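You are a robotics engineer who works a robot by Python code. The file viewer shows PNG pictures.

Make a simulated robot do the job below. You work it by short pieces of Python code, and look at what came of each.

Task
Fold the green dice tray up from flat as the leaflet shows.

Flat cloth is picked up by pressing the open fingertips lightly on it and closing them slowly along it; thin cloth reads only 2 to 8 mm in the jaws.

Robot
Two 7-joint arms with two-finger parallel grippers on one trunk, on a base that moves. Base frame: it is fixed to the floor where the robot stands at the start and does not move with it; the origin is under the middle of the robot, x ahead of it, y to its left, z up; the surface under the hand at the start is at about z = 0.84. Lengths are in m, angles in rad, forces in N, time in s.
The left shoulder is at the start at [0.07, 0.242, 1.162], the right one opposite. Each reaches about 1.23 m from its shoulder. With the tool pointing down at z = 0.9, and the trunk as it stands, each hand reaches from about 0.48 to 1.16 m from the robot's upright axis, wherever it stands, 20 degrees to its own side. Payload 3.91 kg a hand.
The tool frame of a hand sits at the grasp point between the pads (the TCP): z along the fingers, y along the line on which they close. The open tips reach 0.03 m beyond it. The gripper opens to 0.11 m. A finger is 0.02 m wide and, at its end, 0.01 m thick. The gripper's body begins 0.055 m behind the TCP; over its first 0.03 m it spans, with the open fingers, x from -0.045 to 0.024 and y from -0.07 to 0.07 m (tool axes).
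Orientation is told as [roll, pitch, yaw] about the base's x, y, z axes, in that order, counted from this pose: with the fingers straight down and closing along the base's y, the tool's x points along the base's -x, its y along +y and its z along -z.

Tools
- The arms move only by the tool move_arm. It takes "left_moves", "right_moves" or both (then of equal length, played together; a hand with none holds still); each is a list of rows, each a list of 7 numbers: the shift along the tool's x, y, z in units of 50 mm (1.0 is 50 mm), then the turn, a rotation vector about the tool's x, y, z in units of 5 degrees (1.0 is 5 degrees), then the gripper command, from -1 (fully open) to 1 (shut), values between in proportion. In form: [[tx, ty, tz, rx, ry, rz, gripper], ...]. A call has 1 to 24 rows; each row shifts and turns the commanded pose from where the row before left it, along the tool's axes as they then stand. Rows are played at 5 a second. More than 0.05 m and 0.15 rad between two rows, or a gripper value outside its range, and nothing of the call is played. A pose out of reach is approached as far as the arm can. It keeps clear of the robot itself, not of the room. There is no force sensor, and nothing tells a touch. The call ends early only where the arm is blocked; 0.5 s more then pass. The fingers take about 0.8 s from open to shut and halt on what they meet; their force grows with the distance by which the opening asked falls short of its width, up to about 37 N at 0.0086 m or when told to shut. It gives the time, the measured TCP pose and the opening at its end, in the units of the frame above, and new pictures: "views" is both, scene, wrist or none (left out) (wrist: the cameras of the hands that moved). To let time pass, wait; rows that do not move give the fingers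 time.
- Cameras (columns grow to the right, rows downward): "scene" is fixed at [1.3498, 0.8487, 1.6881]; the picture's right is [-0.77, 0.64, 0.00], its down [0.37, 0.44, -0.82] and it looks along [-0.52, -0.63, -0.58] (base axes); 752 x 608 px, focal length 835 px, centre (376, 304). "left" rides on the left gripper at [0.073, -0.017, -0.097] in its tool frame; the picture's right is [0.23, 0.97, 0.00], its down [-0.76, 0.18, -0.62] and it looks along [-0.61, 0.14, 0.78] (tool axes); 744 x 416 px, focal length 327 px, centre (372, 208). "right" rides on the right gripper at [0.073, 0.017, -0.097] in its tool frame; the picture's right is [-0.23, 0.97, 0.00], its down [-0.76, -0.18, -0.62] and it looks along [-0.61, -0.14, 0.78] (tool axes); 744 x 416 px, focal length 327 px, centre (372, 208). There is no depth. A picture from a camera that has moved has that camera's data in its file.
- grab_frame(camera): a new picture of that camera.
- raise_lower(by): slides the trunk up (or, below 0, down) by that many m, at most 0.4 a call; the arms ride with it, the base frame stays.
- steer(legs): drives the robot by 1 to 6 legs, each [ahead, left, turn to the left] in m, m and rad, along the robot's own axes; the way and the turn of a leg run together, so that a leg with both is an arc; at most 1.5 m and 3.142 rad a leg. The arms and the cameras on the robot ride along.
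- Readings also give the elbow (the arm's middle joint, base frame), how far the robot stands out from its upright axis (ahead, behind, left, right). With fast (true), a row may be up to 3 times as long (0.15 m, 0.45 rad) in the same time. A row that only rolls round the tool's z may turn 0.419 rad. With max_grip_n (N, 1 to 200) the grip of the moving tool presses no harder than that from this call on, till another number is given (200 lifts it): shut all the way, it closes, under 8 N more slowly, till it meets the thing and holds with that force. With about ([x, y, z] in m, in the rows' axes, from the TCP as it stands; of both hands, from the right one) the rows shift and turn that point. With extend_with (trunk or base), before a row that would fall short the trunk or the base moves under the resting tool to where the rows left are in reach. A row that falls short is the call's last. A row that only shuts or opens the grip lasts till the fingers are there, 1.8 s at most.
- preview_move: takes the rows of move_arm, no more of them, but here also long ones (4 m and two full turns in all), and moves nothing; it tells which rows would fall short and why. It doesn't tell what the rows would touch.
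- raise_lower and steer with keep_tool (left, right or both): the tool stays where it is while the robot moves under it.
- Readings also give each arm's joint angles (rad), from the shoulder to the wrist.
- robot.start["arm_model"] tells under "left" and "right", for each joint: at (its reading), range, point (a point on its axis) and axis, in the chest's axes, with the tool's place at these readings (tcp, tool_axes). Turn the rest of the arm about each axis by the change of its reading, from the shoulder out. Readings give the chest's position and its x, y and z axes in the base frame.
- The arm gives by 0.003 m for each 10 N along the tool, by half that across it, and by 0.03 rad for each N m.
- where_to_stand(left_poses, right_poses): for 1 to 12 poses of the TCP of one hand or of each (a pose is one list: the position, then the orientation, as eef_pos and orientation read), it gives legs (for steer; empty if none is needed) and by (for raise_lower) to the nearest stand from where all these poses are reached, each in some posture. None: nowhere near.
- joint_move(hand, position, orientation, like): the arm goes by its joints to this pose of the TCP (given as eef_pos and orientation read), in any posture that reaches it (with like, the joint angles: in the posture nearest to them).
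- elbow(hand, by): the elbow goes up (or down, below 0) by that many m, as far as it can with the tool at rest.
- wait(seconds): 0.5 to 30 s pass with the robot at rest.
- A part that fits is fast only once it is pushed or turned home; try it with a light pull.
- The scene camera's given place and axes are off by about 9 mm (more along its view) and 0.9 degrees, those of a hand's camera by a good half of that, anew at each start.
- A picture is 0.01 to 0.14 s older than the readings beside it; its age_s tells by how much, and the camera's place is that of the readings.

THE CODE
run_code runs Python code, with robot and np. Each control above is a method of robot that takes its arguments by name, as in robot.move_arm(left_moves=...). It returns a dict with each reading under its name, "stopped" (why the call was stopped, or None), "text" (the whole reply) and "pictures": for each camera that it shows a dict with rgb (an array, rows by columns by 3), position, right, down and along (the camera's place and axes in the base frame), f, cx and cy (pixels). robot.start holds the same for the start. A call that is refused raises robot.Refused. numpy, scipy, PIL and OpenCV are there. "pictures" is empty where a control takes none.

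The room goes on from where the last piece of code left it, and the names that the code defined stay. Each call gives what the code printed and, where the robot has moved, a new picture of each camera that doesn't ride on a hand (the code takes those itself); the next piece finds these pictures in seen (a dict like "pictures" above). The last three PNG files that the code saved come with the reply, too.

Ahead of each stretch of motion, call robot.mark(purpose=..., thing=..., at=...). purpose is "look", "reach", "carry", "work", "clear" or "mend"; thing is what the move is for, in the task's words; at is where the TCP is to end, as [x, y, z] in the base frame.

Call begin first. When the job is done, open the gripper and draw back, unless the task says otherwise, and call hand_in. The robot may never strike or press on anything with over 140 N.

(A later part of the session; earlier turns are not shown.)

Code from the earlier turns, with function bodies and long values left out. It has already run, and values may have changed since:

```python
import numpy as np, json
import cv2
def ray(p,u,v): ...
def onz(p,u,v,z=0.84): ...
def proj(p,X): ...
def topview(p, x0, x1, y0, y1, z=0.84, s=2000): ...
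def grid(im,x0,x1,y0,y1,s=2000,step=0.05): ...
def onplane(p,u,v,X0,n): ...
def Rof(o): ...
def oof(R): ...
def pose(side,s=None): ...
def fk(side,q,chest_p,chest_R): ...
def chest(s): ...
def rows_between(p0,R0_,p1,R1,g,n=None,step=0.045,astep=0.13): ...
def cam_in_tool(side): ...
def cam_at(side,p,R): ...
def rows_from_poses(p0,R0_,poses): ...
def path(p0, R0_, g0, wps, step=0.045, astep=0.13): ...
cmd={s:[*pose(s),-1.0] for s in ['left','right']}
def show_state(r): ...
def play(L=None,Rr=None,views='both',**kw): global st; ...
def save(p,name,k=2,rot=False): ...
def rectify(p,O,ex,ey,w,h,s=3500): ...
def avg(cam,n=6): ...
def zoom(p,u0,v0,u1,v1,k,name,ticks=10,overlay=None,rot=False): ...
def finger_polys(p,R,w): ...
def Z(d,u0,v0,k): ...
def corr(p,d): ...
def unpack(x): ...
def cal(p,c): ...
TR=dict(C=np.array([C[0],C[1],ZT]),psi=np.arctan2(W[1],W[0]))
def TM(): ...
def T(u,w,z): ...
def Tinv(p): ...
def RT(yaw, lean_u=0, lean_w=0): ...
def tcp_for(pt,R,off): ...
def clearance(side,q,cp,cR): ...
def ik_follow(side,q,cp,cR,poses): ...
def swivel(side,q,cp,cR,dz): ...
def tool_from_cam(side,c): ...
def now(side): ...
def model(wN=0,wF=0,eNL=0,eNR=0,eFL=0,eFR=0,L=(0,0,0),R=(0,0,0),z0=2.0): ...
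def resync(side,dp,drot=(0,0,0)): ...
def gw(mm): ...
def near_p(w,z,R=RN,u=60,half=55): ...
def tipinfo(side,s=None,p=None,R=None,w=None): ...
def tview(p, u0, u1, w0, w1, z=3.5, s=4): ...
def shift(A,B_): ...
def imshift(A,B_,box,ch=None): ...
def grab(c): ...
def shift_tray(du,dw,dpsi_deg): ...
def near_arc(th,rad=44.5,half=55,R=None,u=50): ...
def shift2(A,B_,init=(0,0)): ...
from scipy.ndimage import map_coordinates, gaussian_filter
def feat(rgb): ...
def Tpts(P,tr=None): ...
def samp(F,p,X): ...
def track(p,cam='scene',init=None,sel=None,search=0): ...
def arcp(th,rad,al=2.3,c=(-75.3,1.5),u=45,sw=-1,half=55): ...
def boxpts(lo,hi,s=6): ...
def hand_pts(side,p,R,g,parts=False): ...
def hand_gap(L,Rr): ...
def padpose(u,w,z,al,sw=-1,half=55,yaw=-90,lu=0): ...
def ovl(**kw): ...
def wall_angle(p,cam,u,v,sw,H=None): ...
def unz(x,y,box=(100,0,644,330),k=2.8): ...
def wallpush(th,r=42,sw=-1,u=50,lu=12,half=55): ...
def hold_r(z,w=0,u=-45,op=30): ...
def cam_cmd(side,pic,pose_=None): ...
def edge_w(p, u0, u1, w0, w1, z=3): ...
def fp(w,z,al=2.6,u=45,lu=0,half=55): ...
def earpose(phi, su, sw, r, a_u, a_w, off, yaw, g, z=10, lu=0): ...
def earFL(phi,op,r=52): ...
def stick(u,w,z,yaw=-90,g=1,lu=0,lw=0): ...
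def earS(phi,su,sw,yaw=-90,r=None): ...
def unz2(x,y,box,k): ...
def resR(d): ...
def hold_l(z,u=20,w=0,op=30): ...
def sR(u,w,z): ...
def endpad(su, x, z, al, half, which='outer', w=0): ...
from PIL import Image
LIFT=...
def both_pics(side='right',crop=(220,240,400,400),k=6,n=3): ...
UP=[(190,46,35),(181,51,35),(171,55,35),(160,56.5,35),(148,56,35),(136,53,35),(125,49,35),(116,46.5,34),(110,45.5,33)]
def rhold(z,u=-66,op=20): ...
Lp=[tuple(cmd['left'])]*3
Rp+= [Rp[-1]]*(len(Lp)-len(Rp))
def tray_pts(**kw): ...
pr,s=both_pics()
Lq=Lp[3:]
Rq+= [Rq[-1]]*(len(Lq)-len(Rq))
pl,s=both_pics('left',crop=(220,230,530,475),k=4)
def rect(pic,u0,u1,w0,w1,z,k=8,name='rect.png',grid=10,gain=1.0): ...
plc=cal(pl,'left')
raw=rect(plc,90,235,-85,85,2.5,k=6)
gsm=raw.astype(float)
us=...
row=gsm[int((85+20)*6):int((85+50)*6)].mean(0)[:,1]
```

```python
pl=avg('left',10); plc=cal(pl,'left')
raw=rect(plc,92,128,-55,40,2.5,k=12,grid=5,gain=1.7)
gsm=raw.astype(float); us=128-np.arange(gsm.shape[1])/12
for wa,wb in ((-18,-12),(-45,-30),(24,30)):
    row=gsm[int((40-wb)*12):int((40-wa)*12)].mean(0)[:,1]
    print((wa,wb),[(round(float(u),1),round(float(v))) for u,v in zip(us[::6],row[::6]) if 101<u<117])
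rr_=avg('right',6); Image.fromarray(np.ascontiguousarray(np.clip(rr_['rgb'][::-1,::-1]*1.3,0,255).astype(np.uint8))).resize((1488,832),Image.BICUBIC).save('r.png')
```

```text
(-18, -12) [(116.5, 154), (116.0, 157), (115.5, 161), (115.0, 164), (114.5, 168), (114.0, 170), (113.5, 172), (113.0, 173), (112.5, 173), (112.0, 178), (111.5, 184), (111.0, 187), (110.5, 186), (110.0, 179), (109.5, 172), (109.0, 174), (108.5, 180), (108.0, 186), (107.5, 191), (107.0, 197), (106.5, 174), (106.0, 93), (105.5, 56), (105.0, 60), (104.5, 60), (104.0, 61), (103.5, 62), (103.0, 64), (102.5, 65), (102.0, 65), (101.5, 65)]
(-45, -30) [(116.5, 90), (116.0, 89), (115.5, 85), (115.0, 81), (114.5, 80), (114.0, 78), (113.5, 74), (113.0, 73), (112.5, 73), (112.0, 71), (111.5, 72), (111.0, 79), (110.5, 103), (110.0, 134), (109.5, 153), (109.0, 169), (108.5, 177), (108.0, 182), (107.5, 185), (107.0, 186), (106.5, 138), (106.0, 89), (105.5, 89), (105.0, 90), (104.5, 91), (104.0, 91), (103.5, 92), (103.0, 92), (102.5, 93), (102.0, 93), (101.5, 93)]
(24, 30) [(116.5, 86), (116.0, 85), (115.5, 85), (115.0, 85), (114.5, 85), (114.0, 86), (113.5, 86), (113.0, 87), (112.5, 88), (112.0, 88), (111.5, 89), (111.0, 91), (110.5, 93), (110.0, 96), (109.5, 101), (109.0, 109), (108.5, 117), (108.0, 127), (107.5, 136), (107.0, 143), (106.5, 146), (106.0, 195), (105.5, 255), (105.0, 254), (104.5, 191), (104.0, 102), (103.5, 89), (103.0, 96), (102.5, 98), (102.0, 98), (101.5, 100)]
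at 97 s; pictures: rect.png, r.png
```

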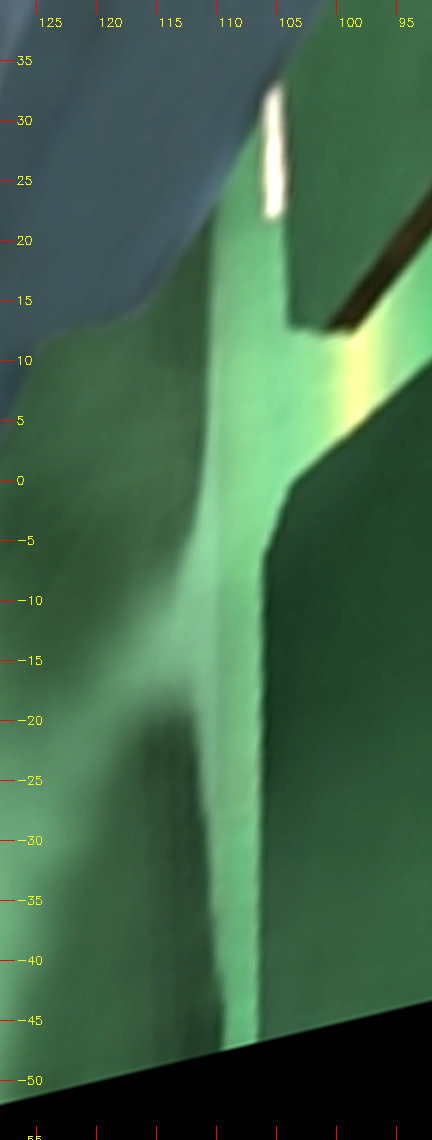

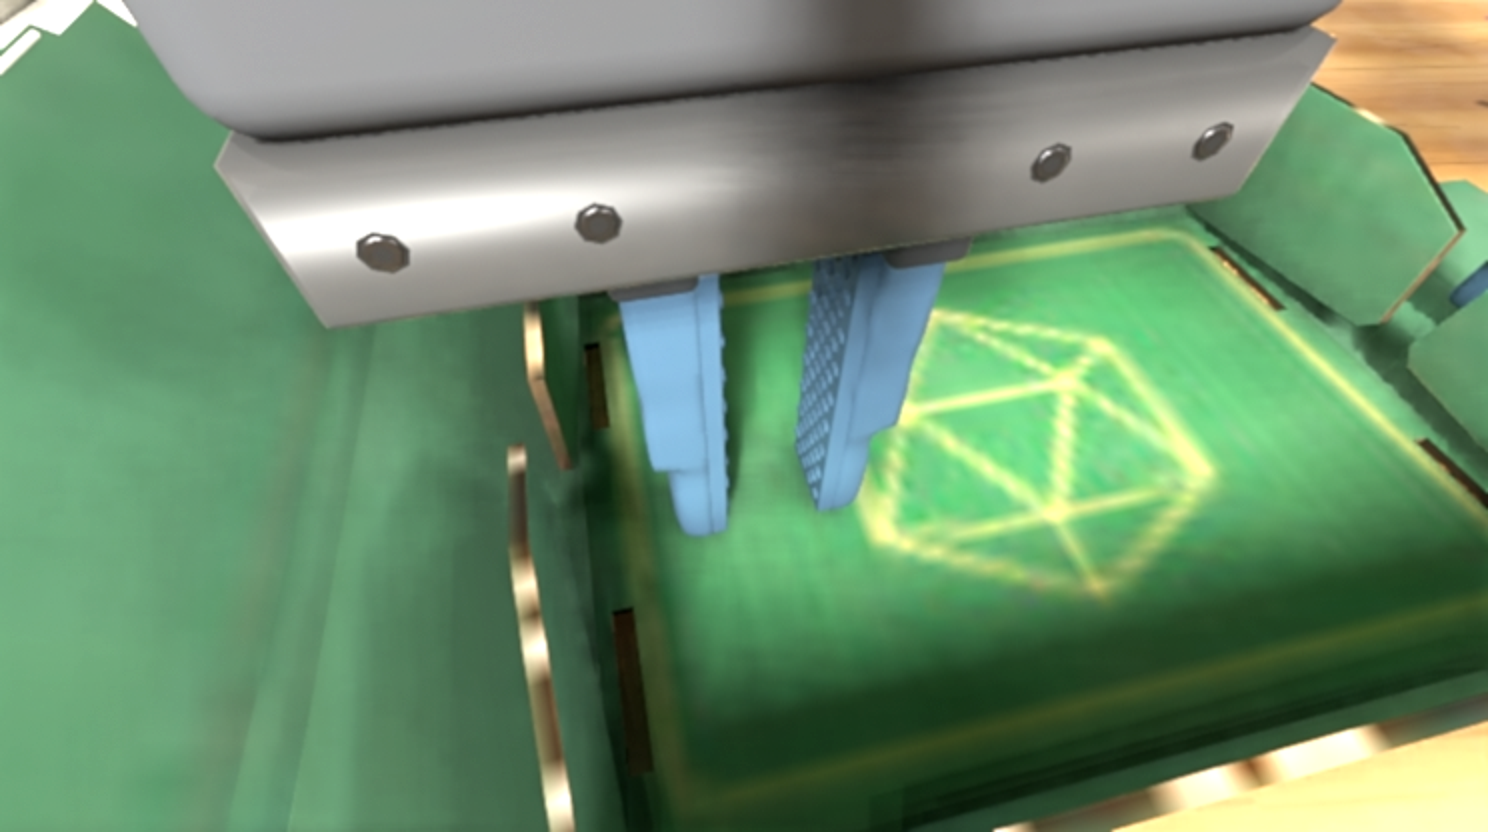

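```python
prc=cal(rr_,'right')
raw=rect(prc,-125,-85,-65,65,2.5,k=8,grid=5,gain=1.8,name='a.png')
raw2=rect(prc,80,125,-80,45,2.5,k=8,grid=5,gain=1.4,name='b.png')
a=np.array(Image.open('a.png')); b=np.array(Image.open('b.png'))
H=max(a.shape[0],b.shape[0]); pad=lambda x:np.pad(x,((0,H-x.shape[0]),(0,10),(0,0)))
Image.fromarray(np.concatenate([pad(a),pad(b)],1)).save('ab.png')
import os; os.remove('a.png'); os.remove('b.png')
```

```text
at 97 s; pictures: ab.png
```

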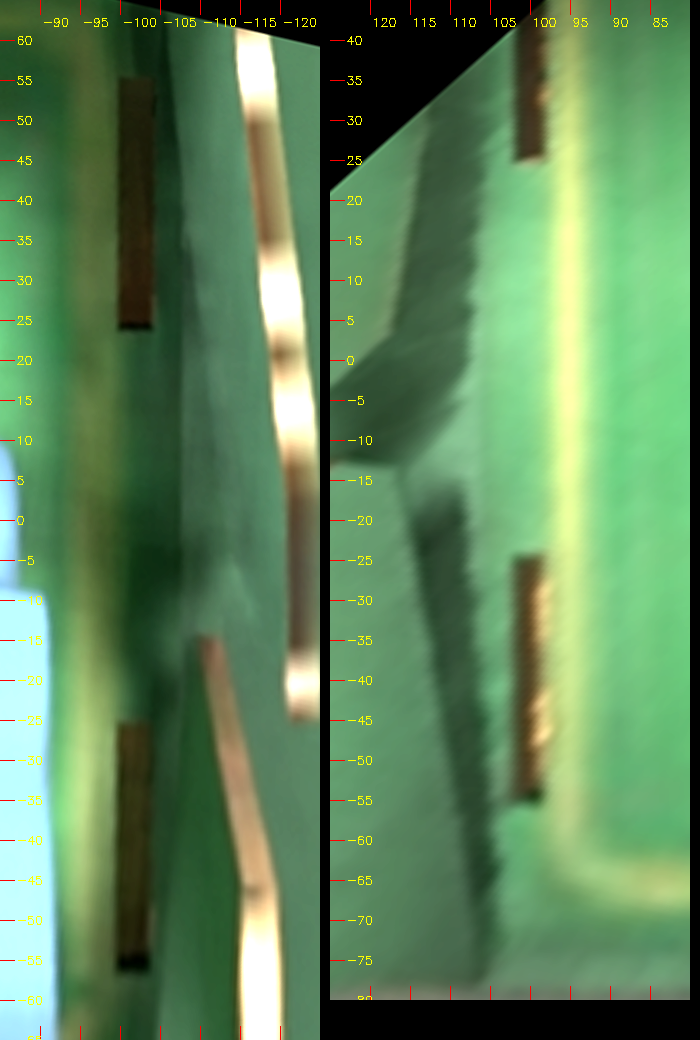

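```python
wps=[endpad(1,223.5,1.5,3.2,40)+(1,),endpad(1,222,-0.7,3.2,40)+(1,),endpad(1,217.2,-0.7,3.2,40)+(2,),endpad(1,217.2,-0.6,3.2,40)+(1,),endpad(1,217,8,3.2,40)+(3,)]
robot.mark(purpose='work',thing='left end flap of the dice tray',at=list(map(float,wps[-1][0])))
pl0,s0=pl,s
r=play(L=path(*cmd['left'],wps))
tipinfo('left')
pl,s=both_pics('left',crop=(400,340,530,475),k=7)
```

```text
left pos [0.6748 0.2446 0.8814] ori [-0.046  0.002  0.289] w 0.0803 err mm [-0.6  1.   0.9] rot err [ 0.009  0.005 -0.002] elbow [0.3725, 0.6267, 1.2363] q [0.902, 0.852, -1.457, 1.78, 1.059, -1.241, 1.264]
right pos [0.7456 0.0102 0.8729] ori [-0.003  0.    -2.851] w 0.0198 err mm [ 0.   1.  10.6] rot err [ 0.003  0.001 -0.   ] elbow [0.5831, -0.3746, 1.3546] q [1.384, 0.305, -2.103, 1.482, -1.733, 0.97, 0.986]
t 99.4 stopped None chest [0.0093, 0.0038, 1.4677]
left f-1: pad [138.3  -0.4  13. ] lowest 13.0  f1: pad [218.5  -0.2   9.3] lowest 8.8
at 99 s; pictures: scene, h.png, s.png
```

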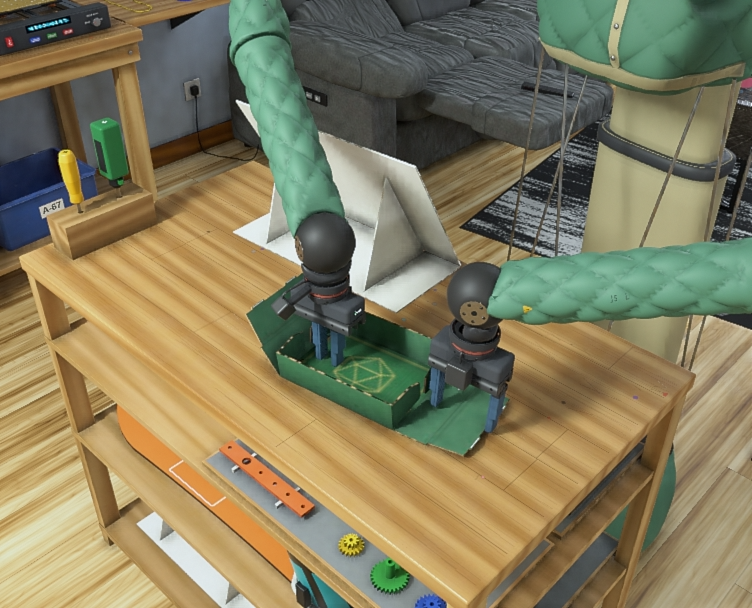

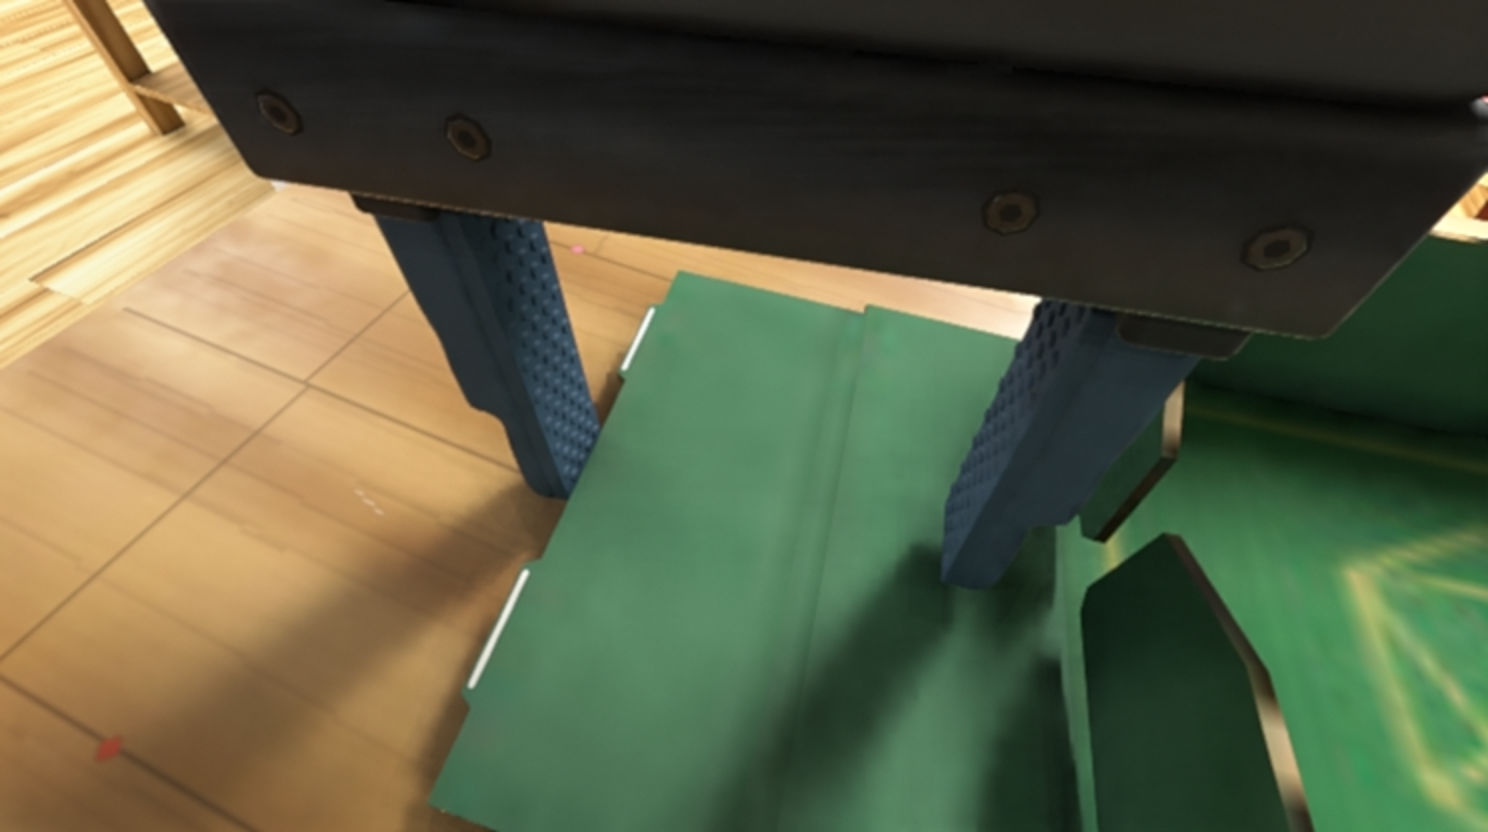

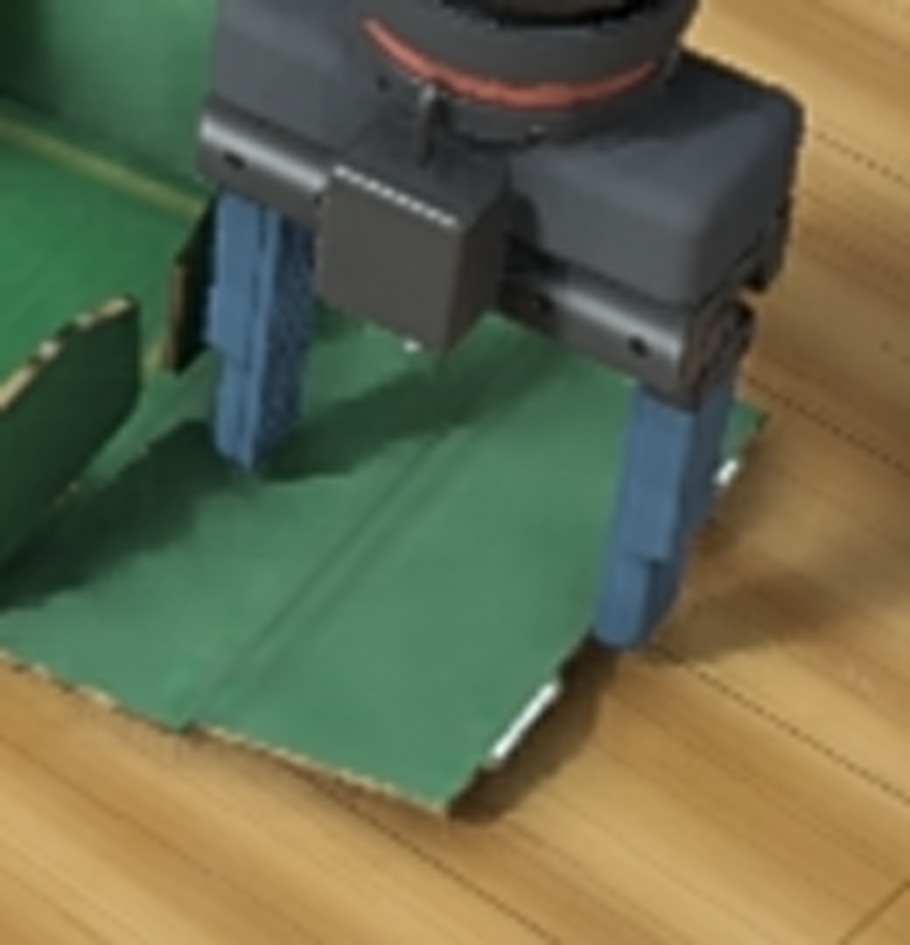

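```python
P4=endpad(1,222,7.5,3.2,40); P5=endpad(1,222,-2.0,3.2,40)
robot.mark(purpose='work',thing='left end flap of the dice tray',at=list(map(float,P5[0])))
s1=s
r=play(L=path(*cmd['left'],[P4+(4,),P5+(2,)]))
tipinfo('left')
pl,s=both_pics('left',crop=(400,340,530,475),k=7,n=5)
ims=[cv2.resize(x['rgb'][430:470,445:495],None,fx=9,fy=9,interpolation=cv2.INTER_CUBIC) for x in (s0,s1,s)]
Image.fromarray(np.concatenate(ims,1)).save('c.png')
```

```text
left pos [0.6723 0.248  0.8723] ori [-0.049  0.002  0.284] w 0.0794 err mm [-1.6 -0.4  1.8] rot err [ 0.006  0.004 -0.007] elbow [0.3674, 0.6258, 1.2308] q [0.892, 0.853, -1.457, 1.77, 1.056, -1.225, 1.251]
right pos [0.7457 0.0102 0.8729] ori [-0.003  0.002 -2.851] w 0.0198 err mm [ 0.1  1.  10.6] rot err [ 0.003 -0.001 -0.   ] elbow [0.5831, -0.3746, 1.3546] q [1.384, 0.305, -2.103, 1.482, -1.733, 0.97, 0.988]
t 100.9 stopped None chest [0.0102, 0.0038, 1.4685]
left f-1: pad [142.7  -2.    4. ] lowest 4.0  f1: pad [222.   -1.5   0.1] lowest -0.4
at 101 s; pictures: scene, h.png, s.png, c.png
```

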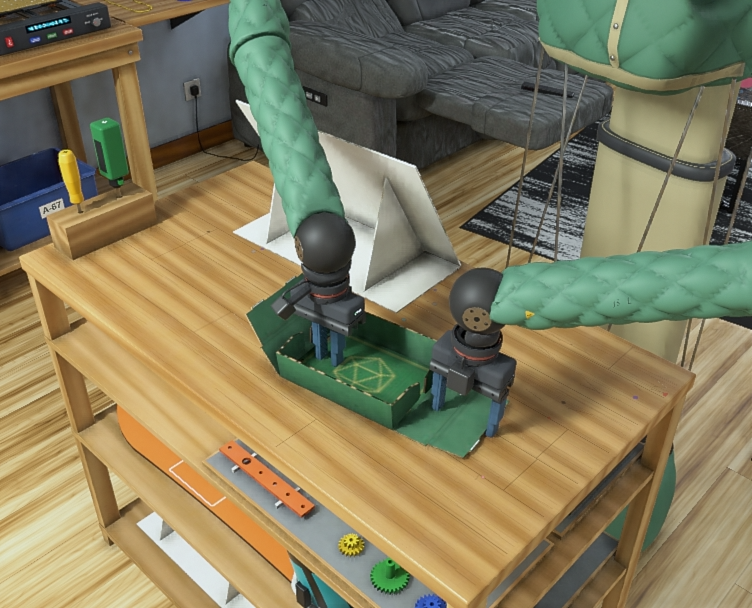

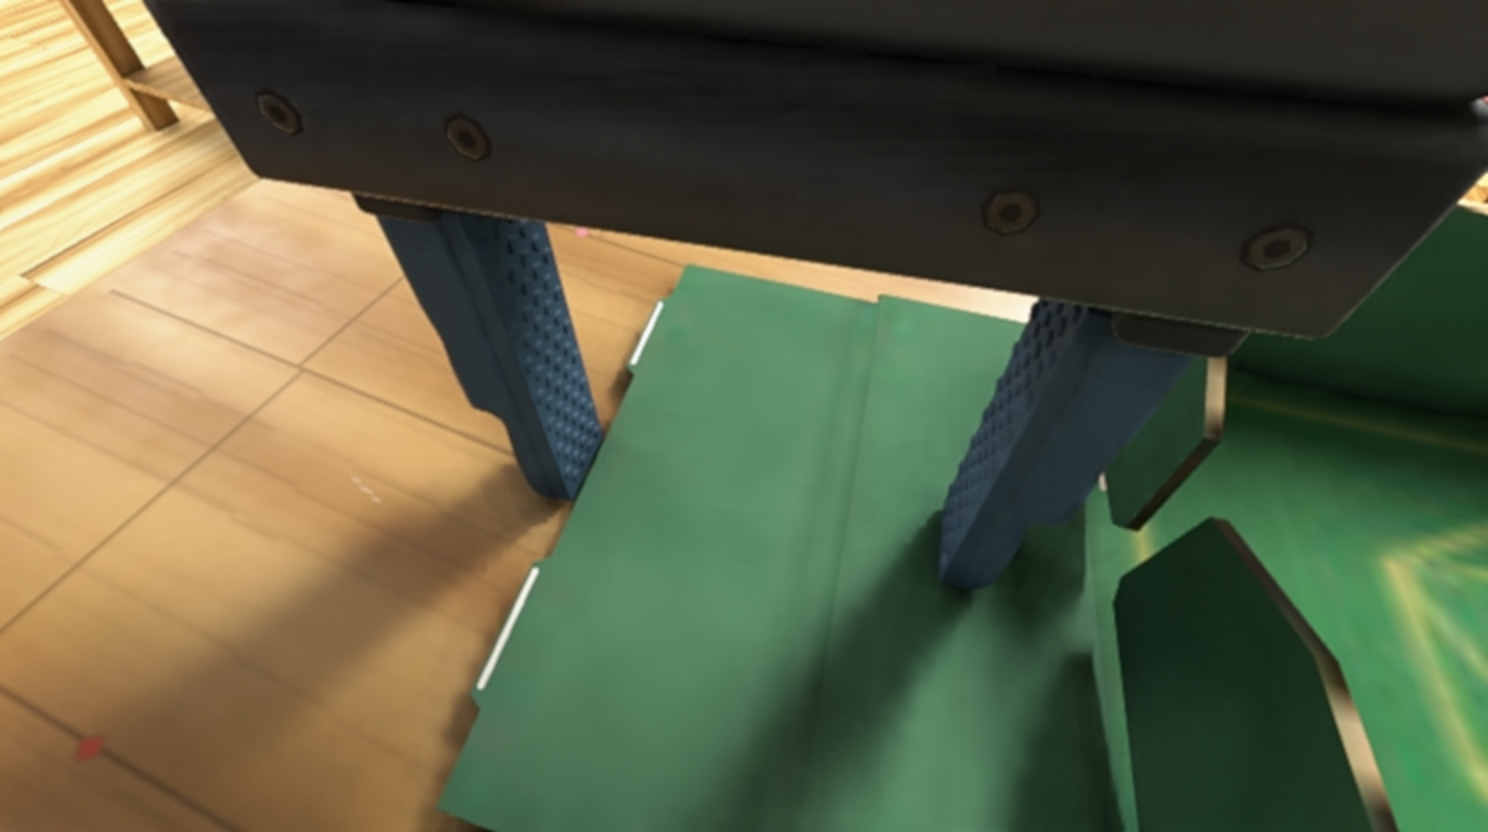

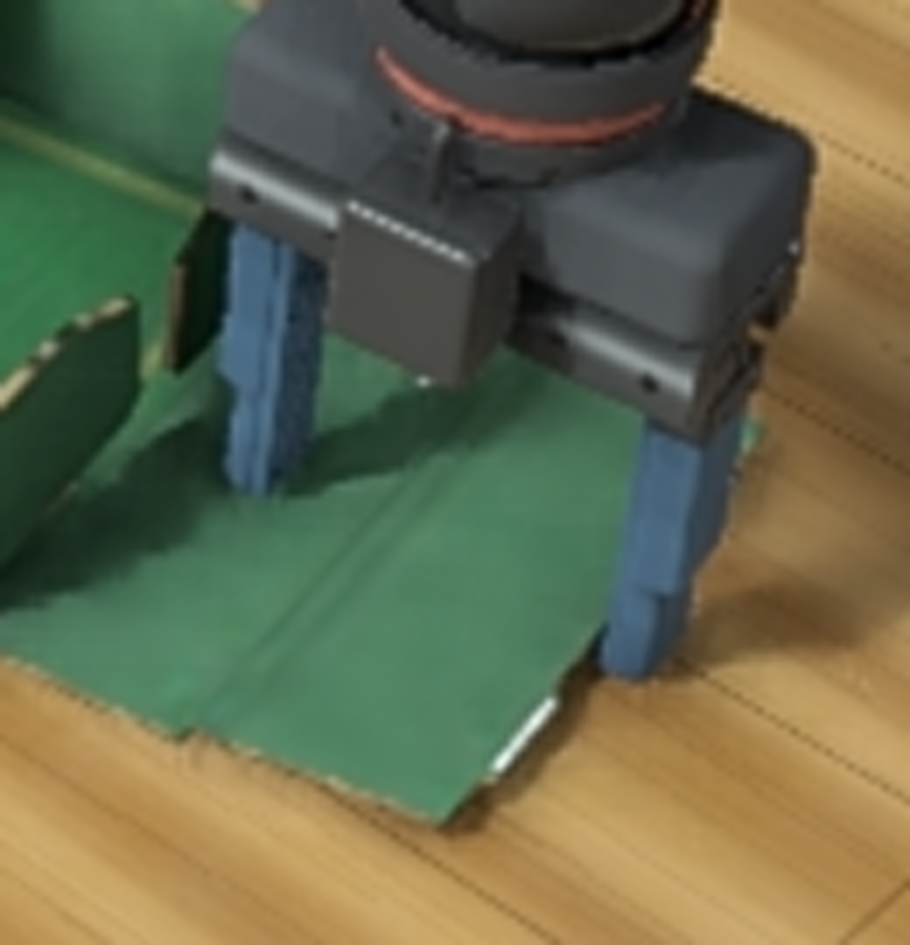

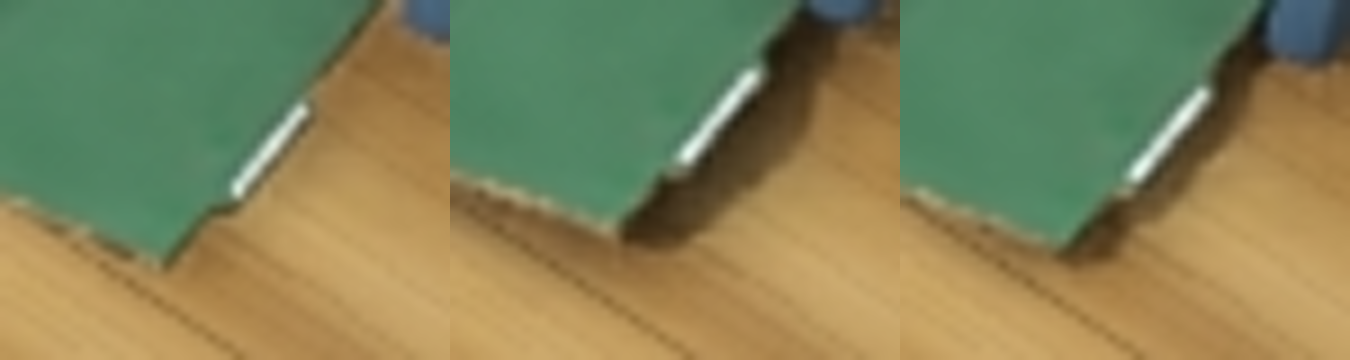

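```python
wps=[endpad(1,x+0.4,z,al,40)+(n,) for x,z,al,n in LIFT]
ps1=path(*cmd['left'],wps)+[endpad(1,203.4,37.5,35,40),endpad(1,198.4,41,35,40)]
ps2=[endpad(1,x+1,z,al,40) for x,z,al in UP]
print([round(hand_gap(p,tuple(cmd['right']))) for p in ps2])
pv=robot.preview_move(left_moves=rows_from_poses(*cmd['left'][:2],ps1+ps2)); print(pv['text'][:300])
assert 'every row' in pv['text']
robot.mark(purpose='work',thing='left end wall of the dice tray',at=list(map(float,ps1[-1][0])))
r=play(L=ps1)
tipinfo('left')
pl,s=both_pics('left',crop=(360,300,560,475),k=5)
```

```text
[123, 114, 104, 93, 81, 69, 58, 48, 42]
every row is in reach
left pos [0.6739 0.2459 0.9291] ori [-0.606 -0.002  0.288] w 0.0795 err mm [-0.3 -1.7  0.3] rot err [ 0.005 -0.001 -0.003] elbow [0.2997, 0.6819, 1.2494] q [0.782, 1.014, -1.311, 1.845, 1.403, -0.75, 0.948]
right pos [0.746  0.0099 0.8729] ori [-0.003  0.002 -2.851] w 0.0198 err mm [ 0.4  0.7 10.6] rot err [ 0.003 -0.001 -0.   ] elbow [0.5855, -0.3769, 1.3509] q [1.384, 0.307, -2.101, 1.484, -1.733, 0.97, 0.986]
t 103.6 stopped None chest [0.0091, 0.0043, 1.4682]
left f-1: pad [131.6  -0.9  86.8] lowest 86.8  f1: pad [196.9  -0.6  41.5] lowest 35.8
at 104 s; pictures: scene, h.png, s.png
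```

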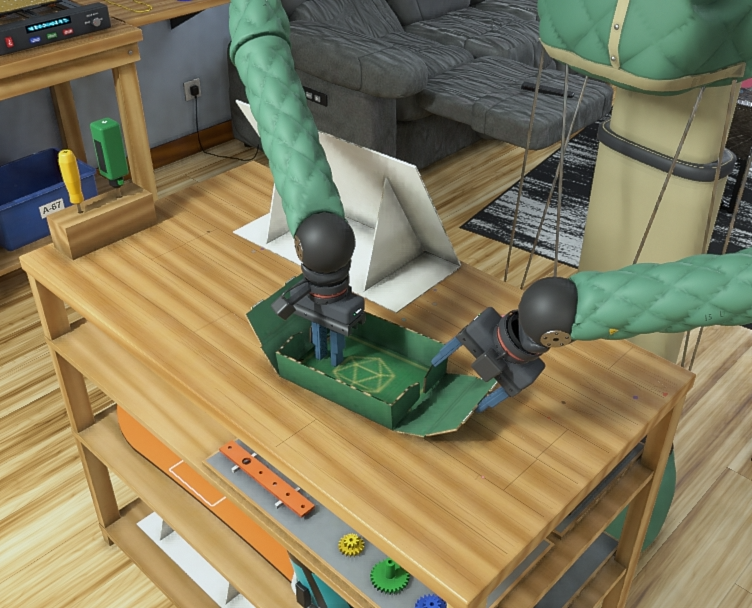

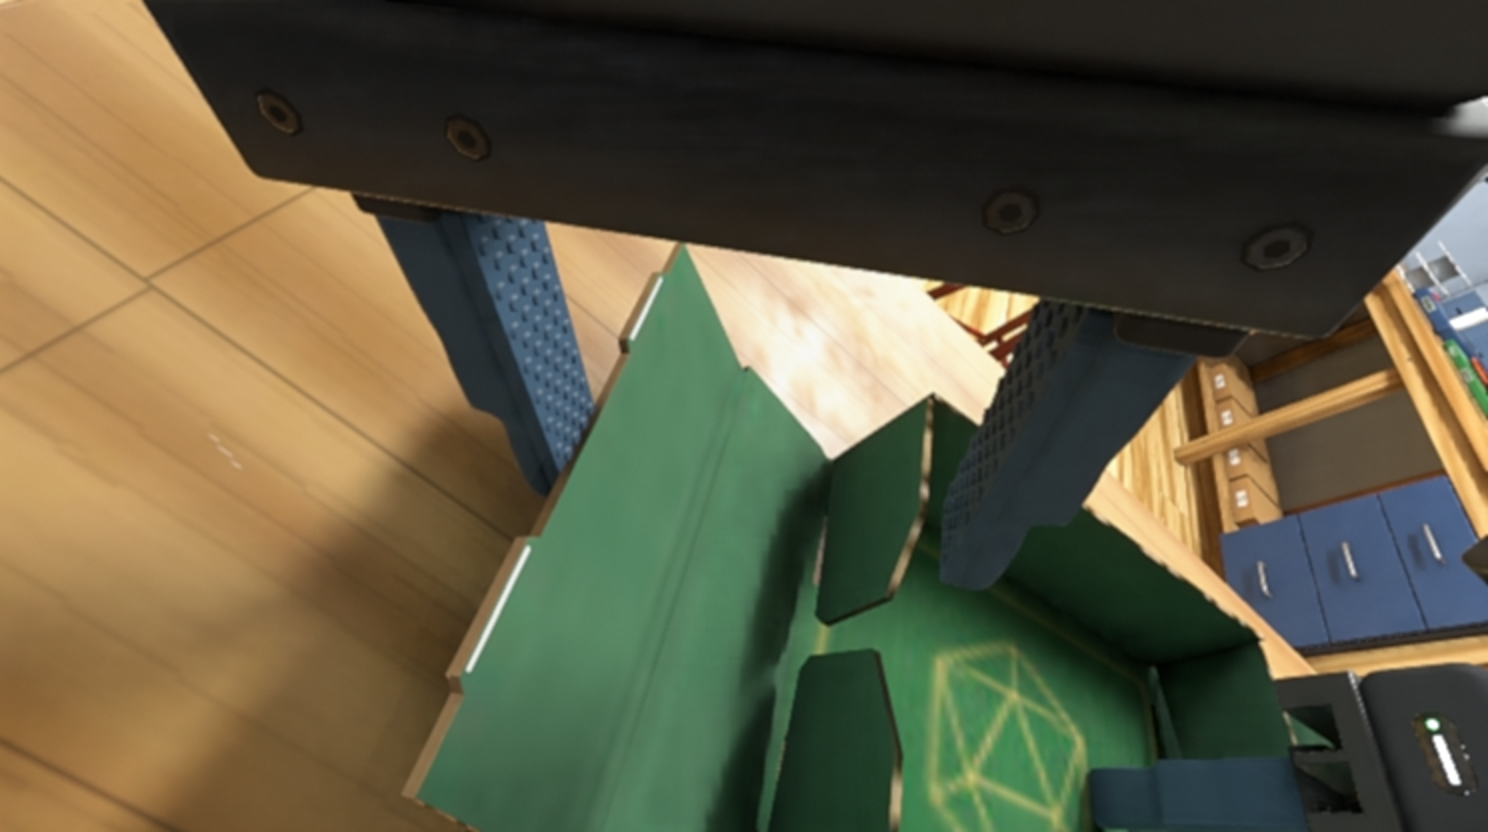

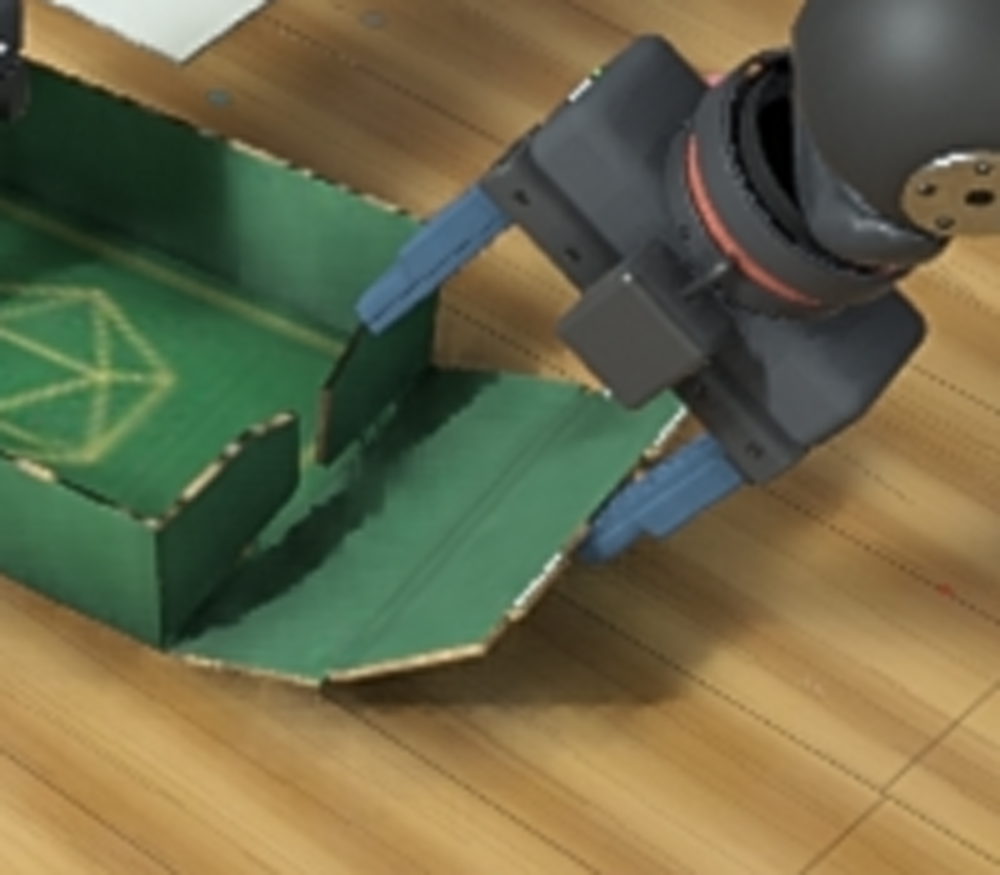

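```python
ps2=[endpad(1,x+1.5,z,al,40) for x,z,al in UP]
robot.mark(purpose='work',thing='left end wall of the dice tray',at=list(map(float,ps2[-1][0])))
r=play(L=ps2)
tipinfo('left')
pl,s=both_pics('left',crop=(340,280,540,455),k=5,n=5)
pr=avg('right',3); Image.fromarray(np.ascontiguousarray(pr['rgb'][::-1,::-1])).resize((1488,832),Image.BICUBIC).save('r.png')
```

```text
left pos [0.6997 0.1631 0.9405] ori [-0.566  0.004  0.291] w 0.0787 err mm [0.1 0.4 7.8] rot err [ 0.008  0.007 -0.   ] elbow [0.3564, 0.6319, 1.2214] q [0.841, 0.873, -1.33, 1.824, 1.274, -0.841, 1.129]
right pos [0.7454 0.0083 0.8726] ori [-0.001  0.003 -2.851] w 0.0198 err mm [-0.2 -0.9 10.3] rot err [ 0.002 -0.003 -0.   ] elbow [0.5834, -0.3745, 1.3491] q [1.384, 0.305, -2.101, 1.478, -1.733, 0.97, 0.984]
t 105.9 stopped None chest [0.0086, 0.0024, 1.4663]
left f-1: pad [45.3  0.2 96. ] lowest 95.9  f1: pad [111.7   0.   53.8] lowest 48.4
at 106 s; pictures: scene, h.png, s.png, r.png
```

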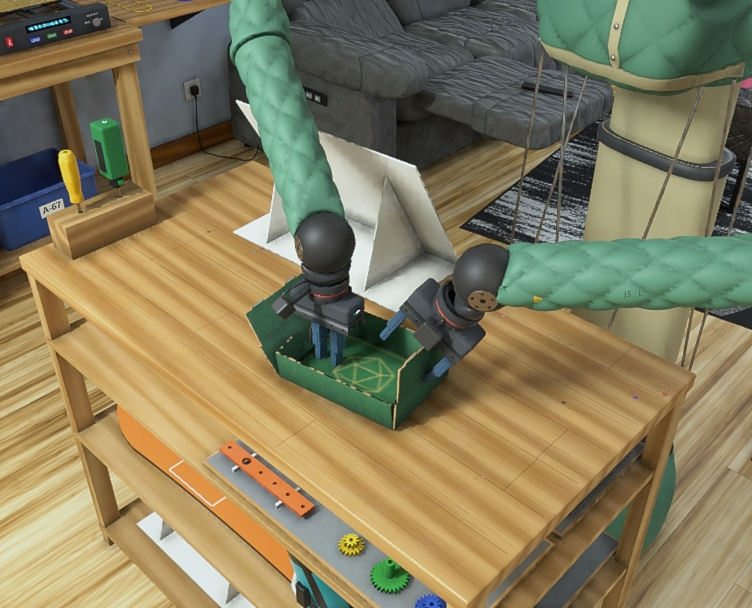

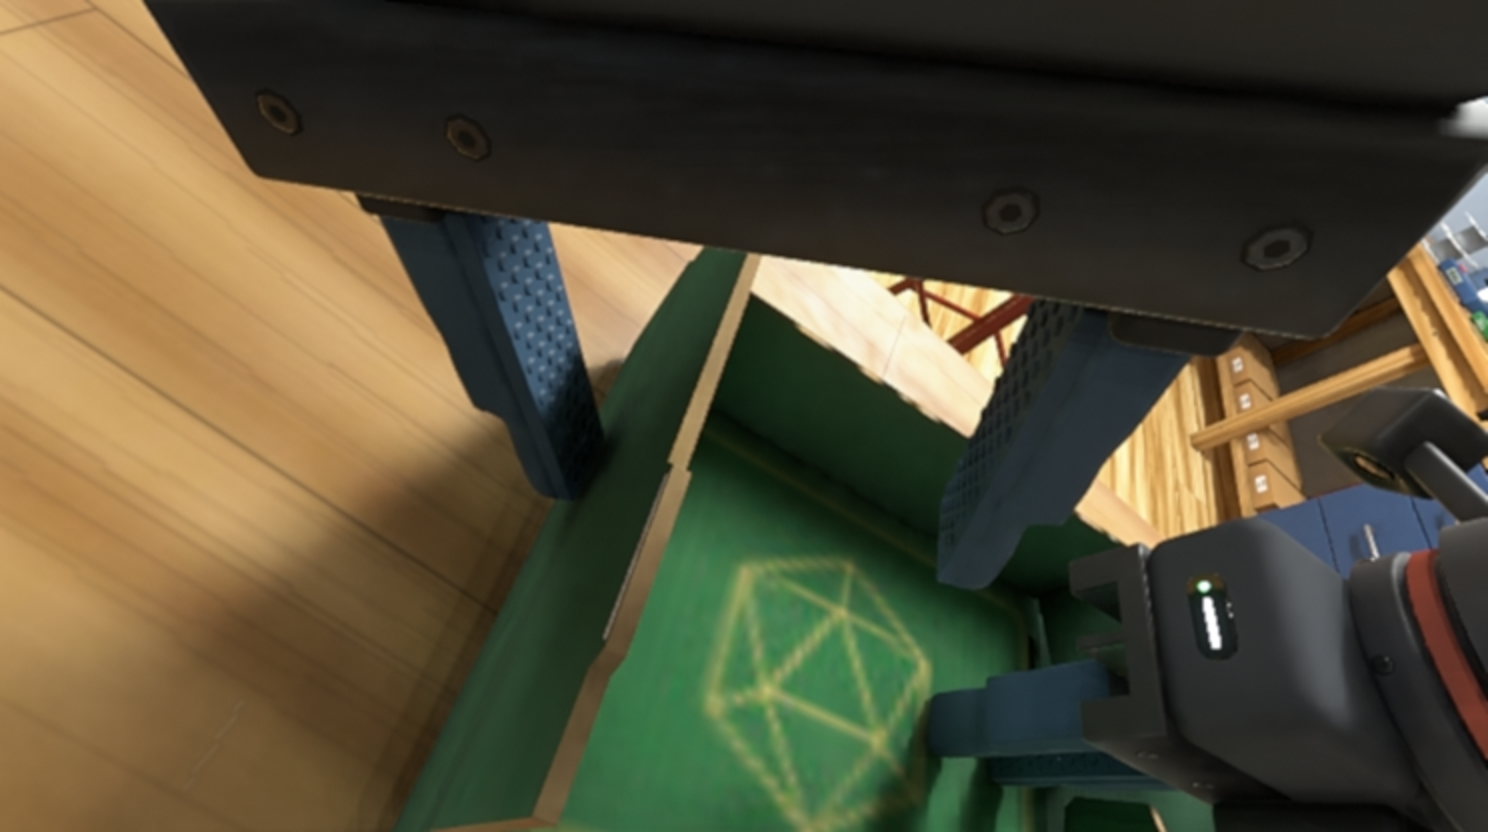

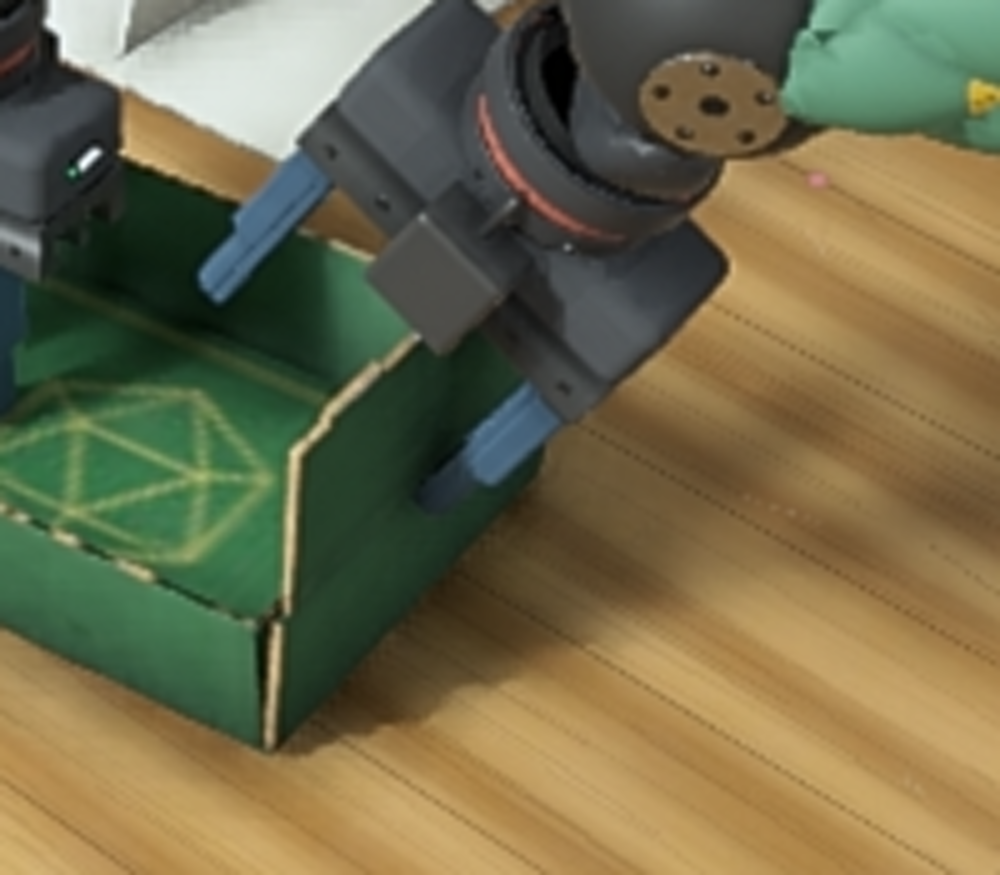

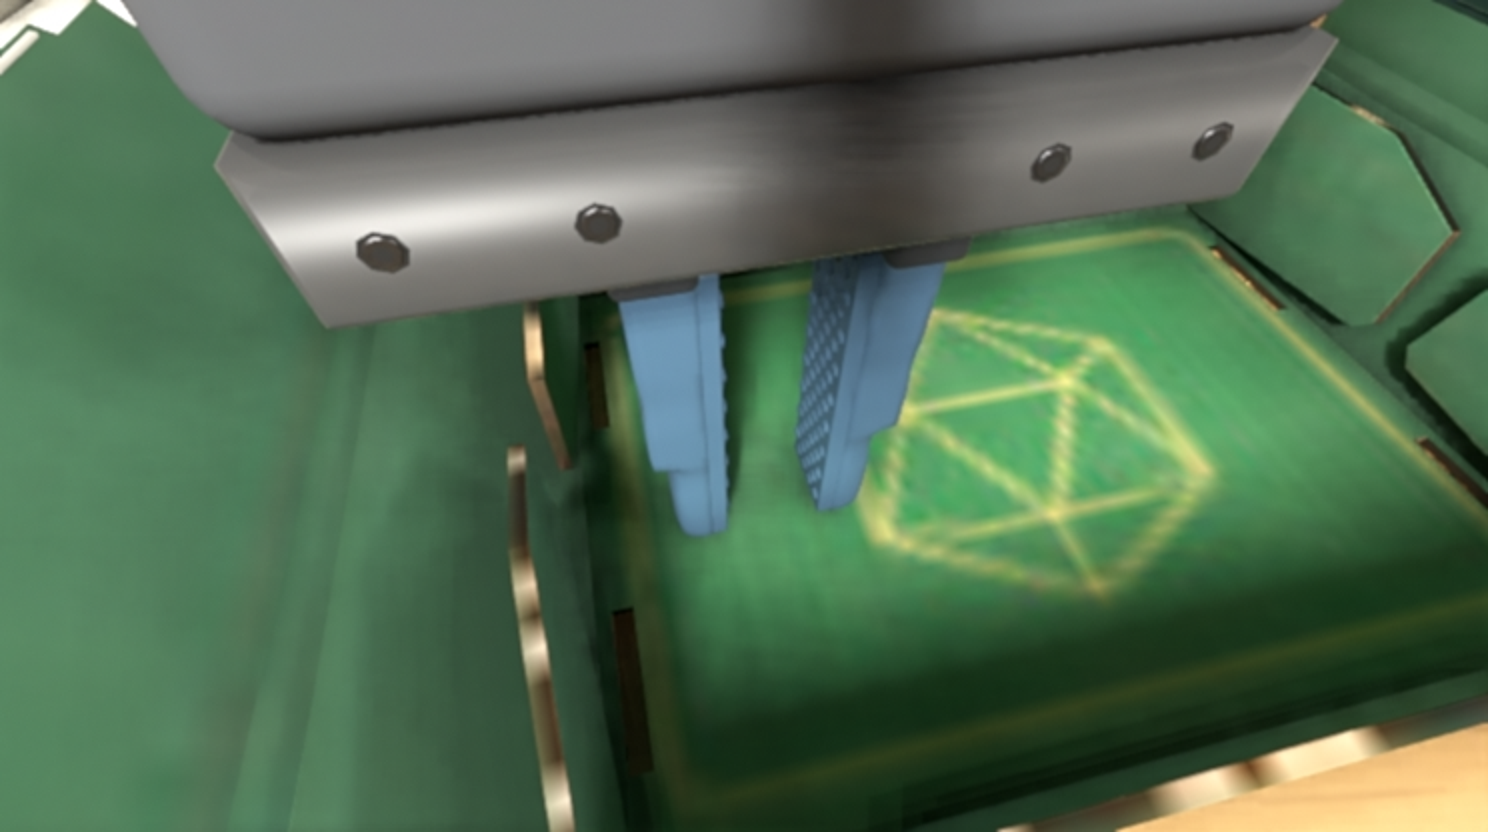

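```python
import matplotlib
matplotlib.use('Agg')
```

```text
Traceback (most recent call last):
  File "code75", line 1, in <module>
    import matplotlib
ModuleNotFoundError: No module named 'matplotlib'
at 106 s; pictures: none, as the robot has not moved
```

```python
def fingers2d(x,z,al,half):
    a=np.radians(al); up=np.array([np.sin(a),np.cos(a)]); inn=np.array([-np.cos(a),np.sin(a)]); O=np.array([x,z])
    prof=[(0,0),(10,0),(10,22),(15,22),(15,85),(0,85)]
    return [np.array([O-inn*p+up*q for p,q in prof]),np.array([O+inn*(2*half+p)+up*q for p,q in prof]),
            np.array([O+inn*(half+p)+up*q for p,q in [(-65,85),(65,85),(65,130),(-65,130)]])]
def chain2d(t0,t1,t2,X0=109):
    P=[np.array([X0,1.2])]; t=0
    for L_,a in zip((53,6.7,50),(t0,t1,t2)):
        t+=np.radians(a); P.append(P[-1]+L_*np.array([np.cos(t),np.sin(t)]))
    P.append(P[-1]+3.2*np.array([np.cos(t),np.sin(t)])); return np.array(P)
def draw2d(frames,name,k=2.2):
    W_,H_=int(230*k),int(150*k); tiles=[]
    for fp,ch in frames:
        im=np.full((H_,W_,3),255,np.uint8); tf=lambda P:(np.c_[(P[:,0]-30)*k,H_-10-P[:,1]*k]*16).astype(np.int32)
        cv2.polylines(im,[tf(np.array([[30,1.2],[109,1.2]]))],False,(0,120,0),5,cv2.LINE_AA,4)
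        cv2.polylines(im,[tf(np.array([[106.4,3],[106.4,50]]))],False,(150,200,150),4,cv2.LINE_AA,4)
        cv2.polylines(im,[tf(chain2d(*ch))],False,(0,120,0),4,cv2.LINE_AA,4)
        for f in fingers2d(*fp): cv2.polylines(im,[tf(f)],True,(30,60,200),1,cv2.LINE_AA,4)
        cv2.putText(im,str(fp)+str(ch),(4,14),0,0.45,(0,0,0),1); im[-1]=0; im[:,-1]=0; tiles.append(im)
    while len(tiles)%3: tiles.append(np.full_like(tiles[0],255))
    Image.fromarray(np.concatenate([np.concatenate(tiles[i:i+3],1) for i in range(0,len(tiles),3)],0)).save(name)
OUT=[(121,58,33,40),(143,80,33,36),(165,102,33,28),(190,104,33,21),(211,88,33,18),(220,66,33,18)]
IN=[(208,57,33,18),(188,58,33,18),(167,59,33,18),(149,60,33,18),(133.5,59.5,33,18),(124,57.5,33,18),(116.5,52.5,33,18),(112.5,48,31.5,18),(110.8,44,26.5,18)]
DOWN=[(110.6,39.5,21,18),(110.5,34,15,18),(110.5,27.5,9,16.4),(110.4,20,3.5,14.5),(110.4,14,0,12.7)]
fr=[(OUT[2],(60,0,0)),(OUT[3],(54,1,1)),(OUT[4],(54,1,1)),(OUT[5],(54,1,1)),(IN[0],(54,1,1)),(IN[2],(72,7,5)),(IN[4],(90,15,15)),(IN[6],(90,30,30)),(IN[8],(90,45,45)),(DOWN[1],(90,60,60)),(DOWN[3],(90,75,75)),(DOWN[4],(90,80,80))]
draw2d(fr,'plan.png')
pp=[endpad(1,*w) for w in OUT+IN+DOWN]
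print([round(hand_gap(p,tuple(cmd['right']))) for p in pp])
rows=rows_from_poses(*cmd['left'][:2],pp); a=np.array(rows); print((np.linalg.norm(a[:,:3],axis=1)*50).round())
print(robot.preview_move(left_moves=rows)['text'][:300])
```

```text
[52, 80, 116, 152, 178, 187, 175, 155, 134, 116, 101, 91, 84, 79, 77, 77, 64, 54, 47, 44]
[16. 32. 34. 31. 29. 24. 15. 20. 21. 18. 16. 10.  9.  7.  6.  6.  7.  8.
  9.  7.]
every row is in reach
at 106 s; pictures: scene, plan.png
```

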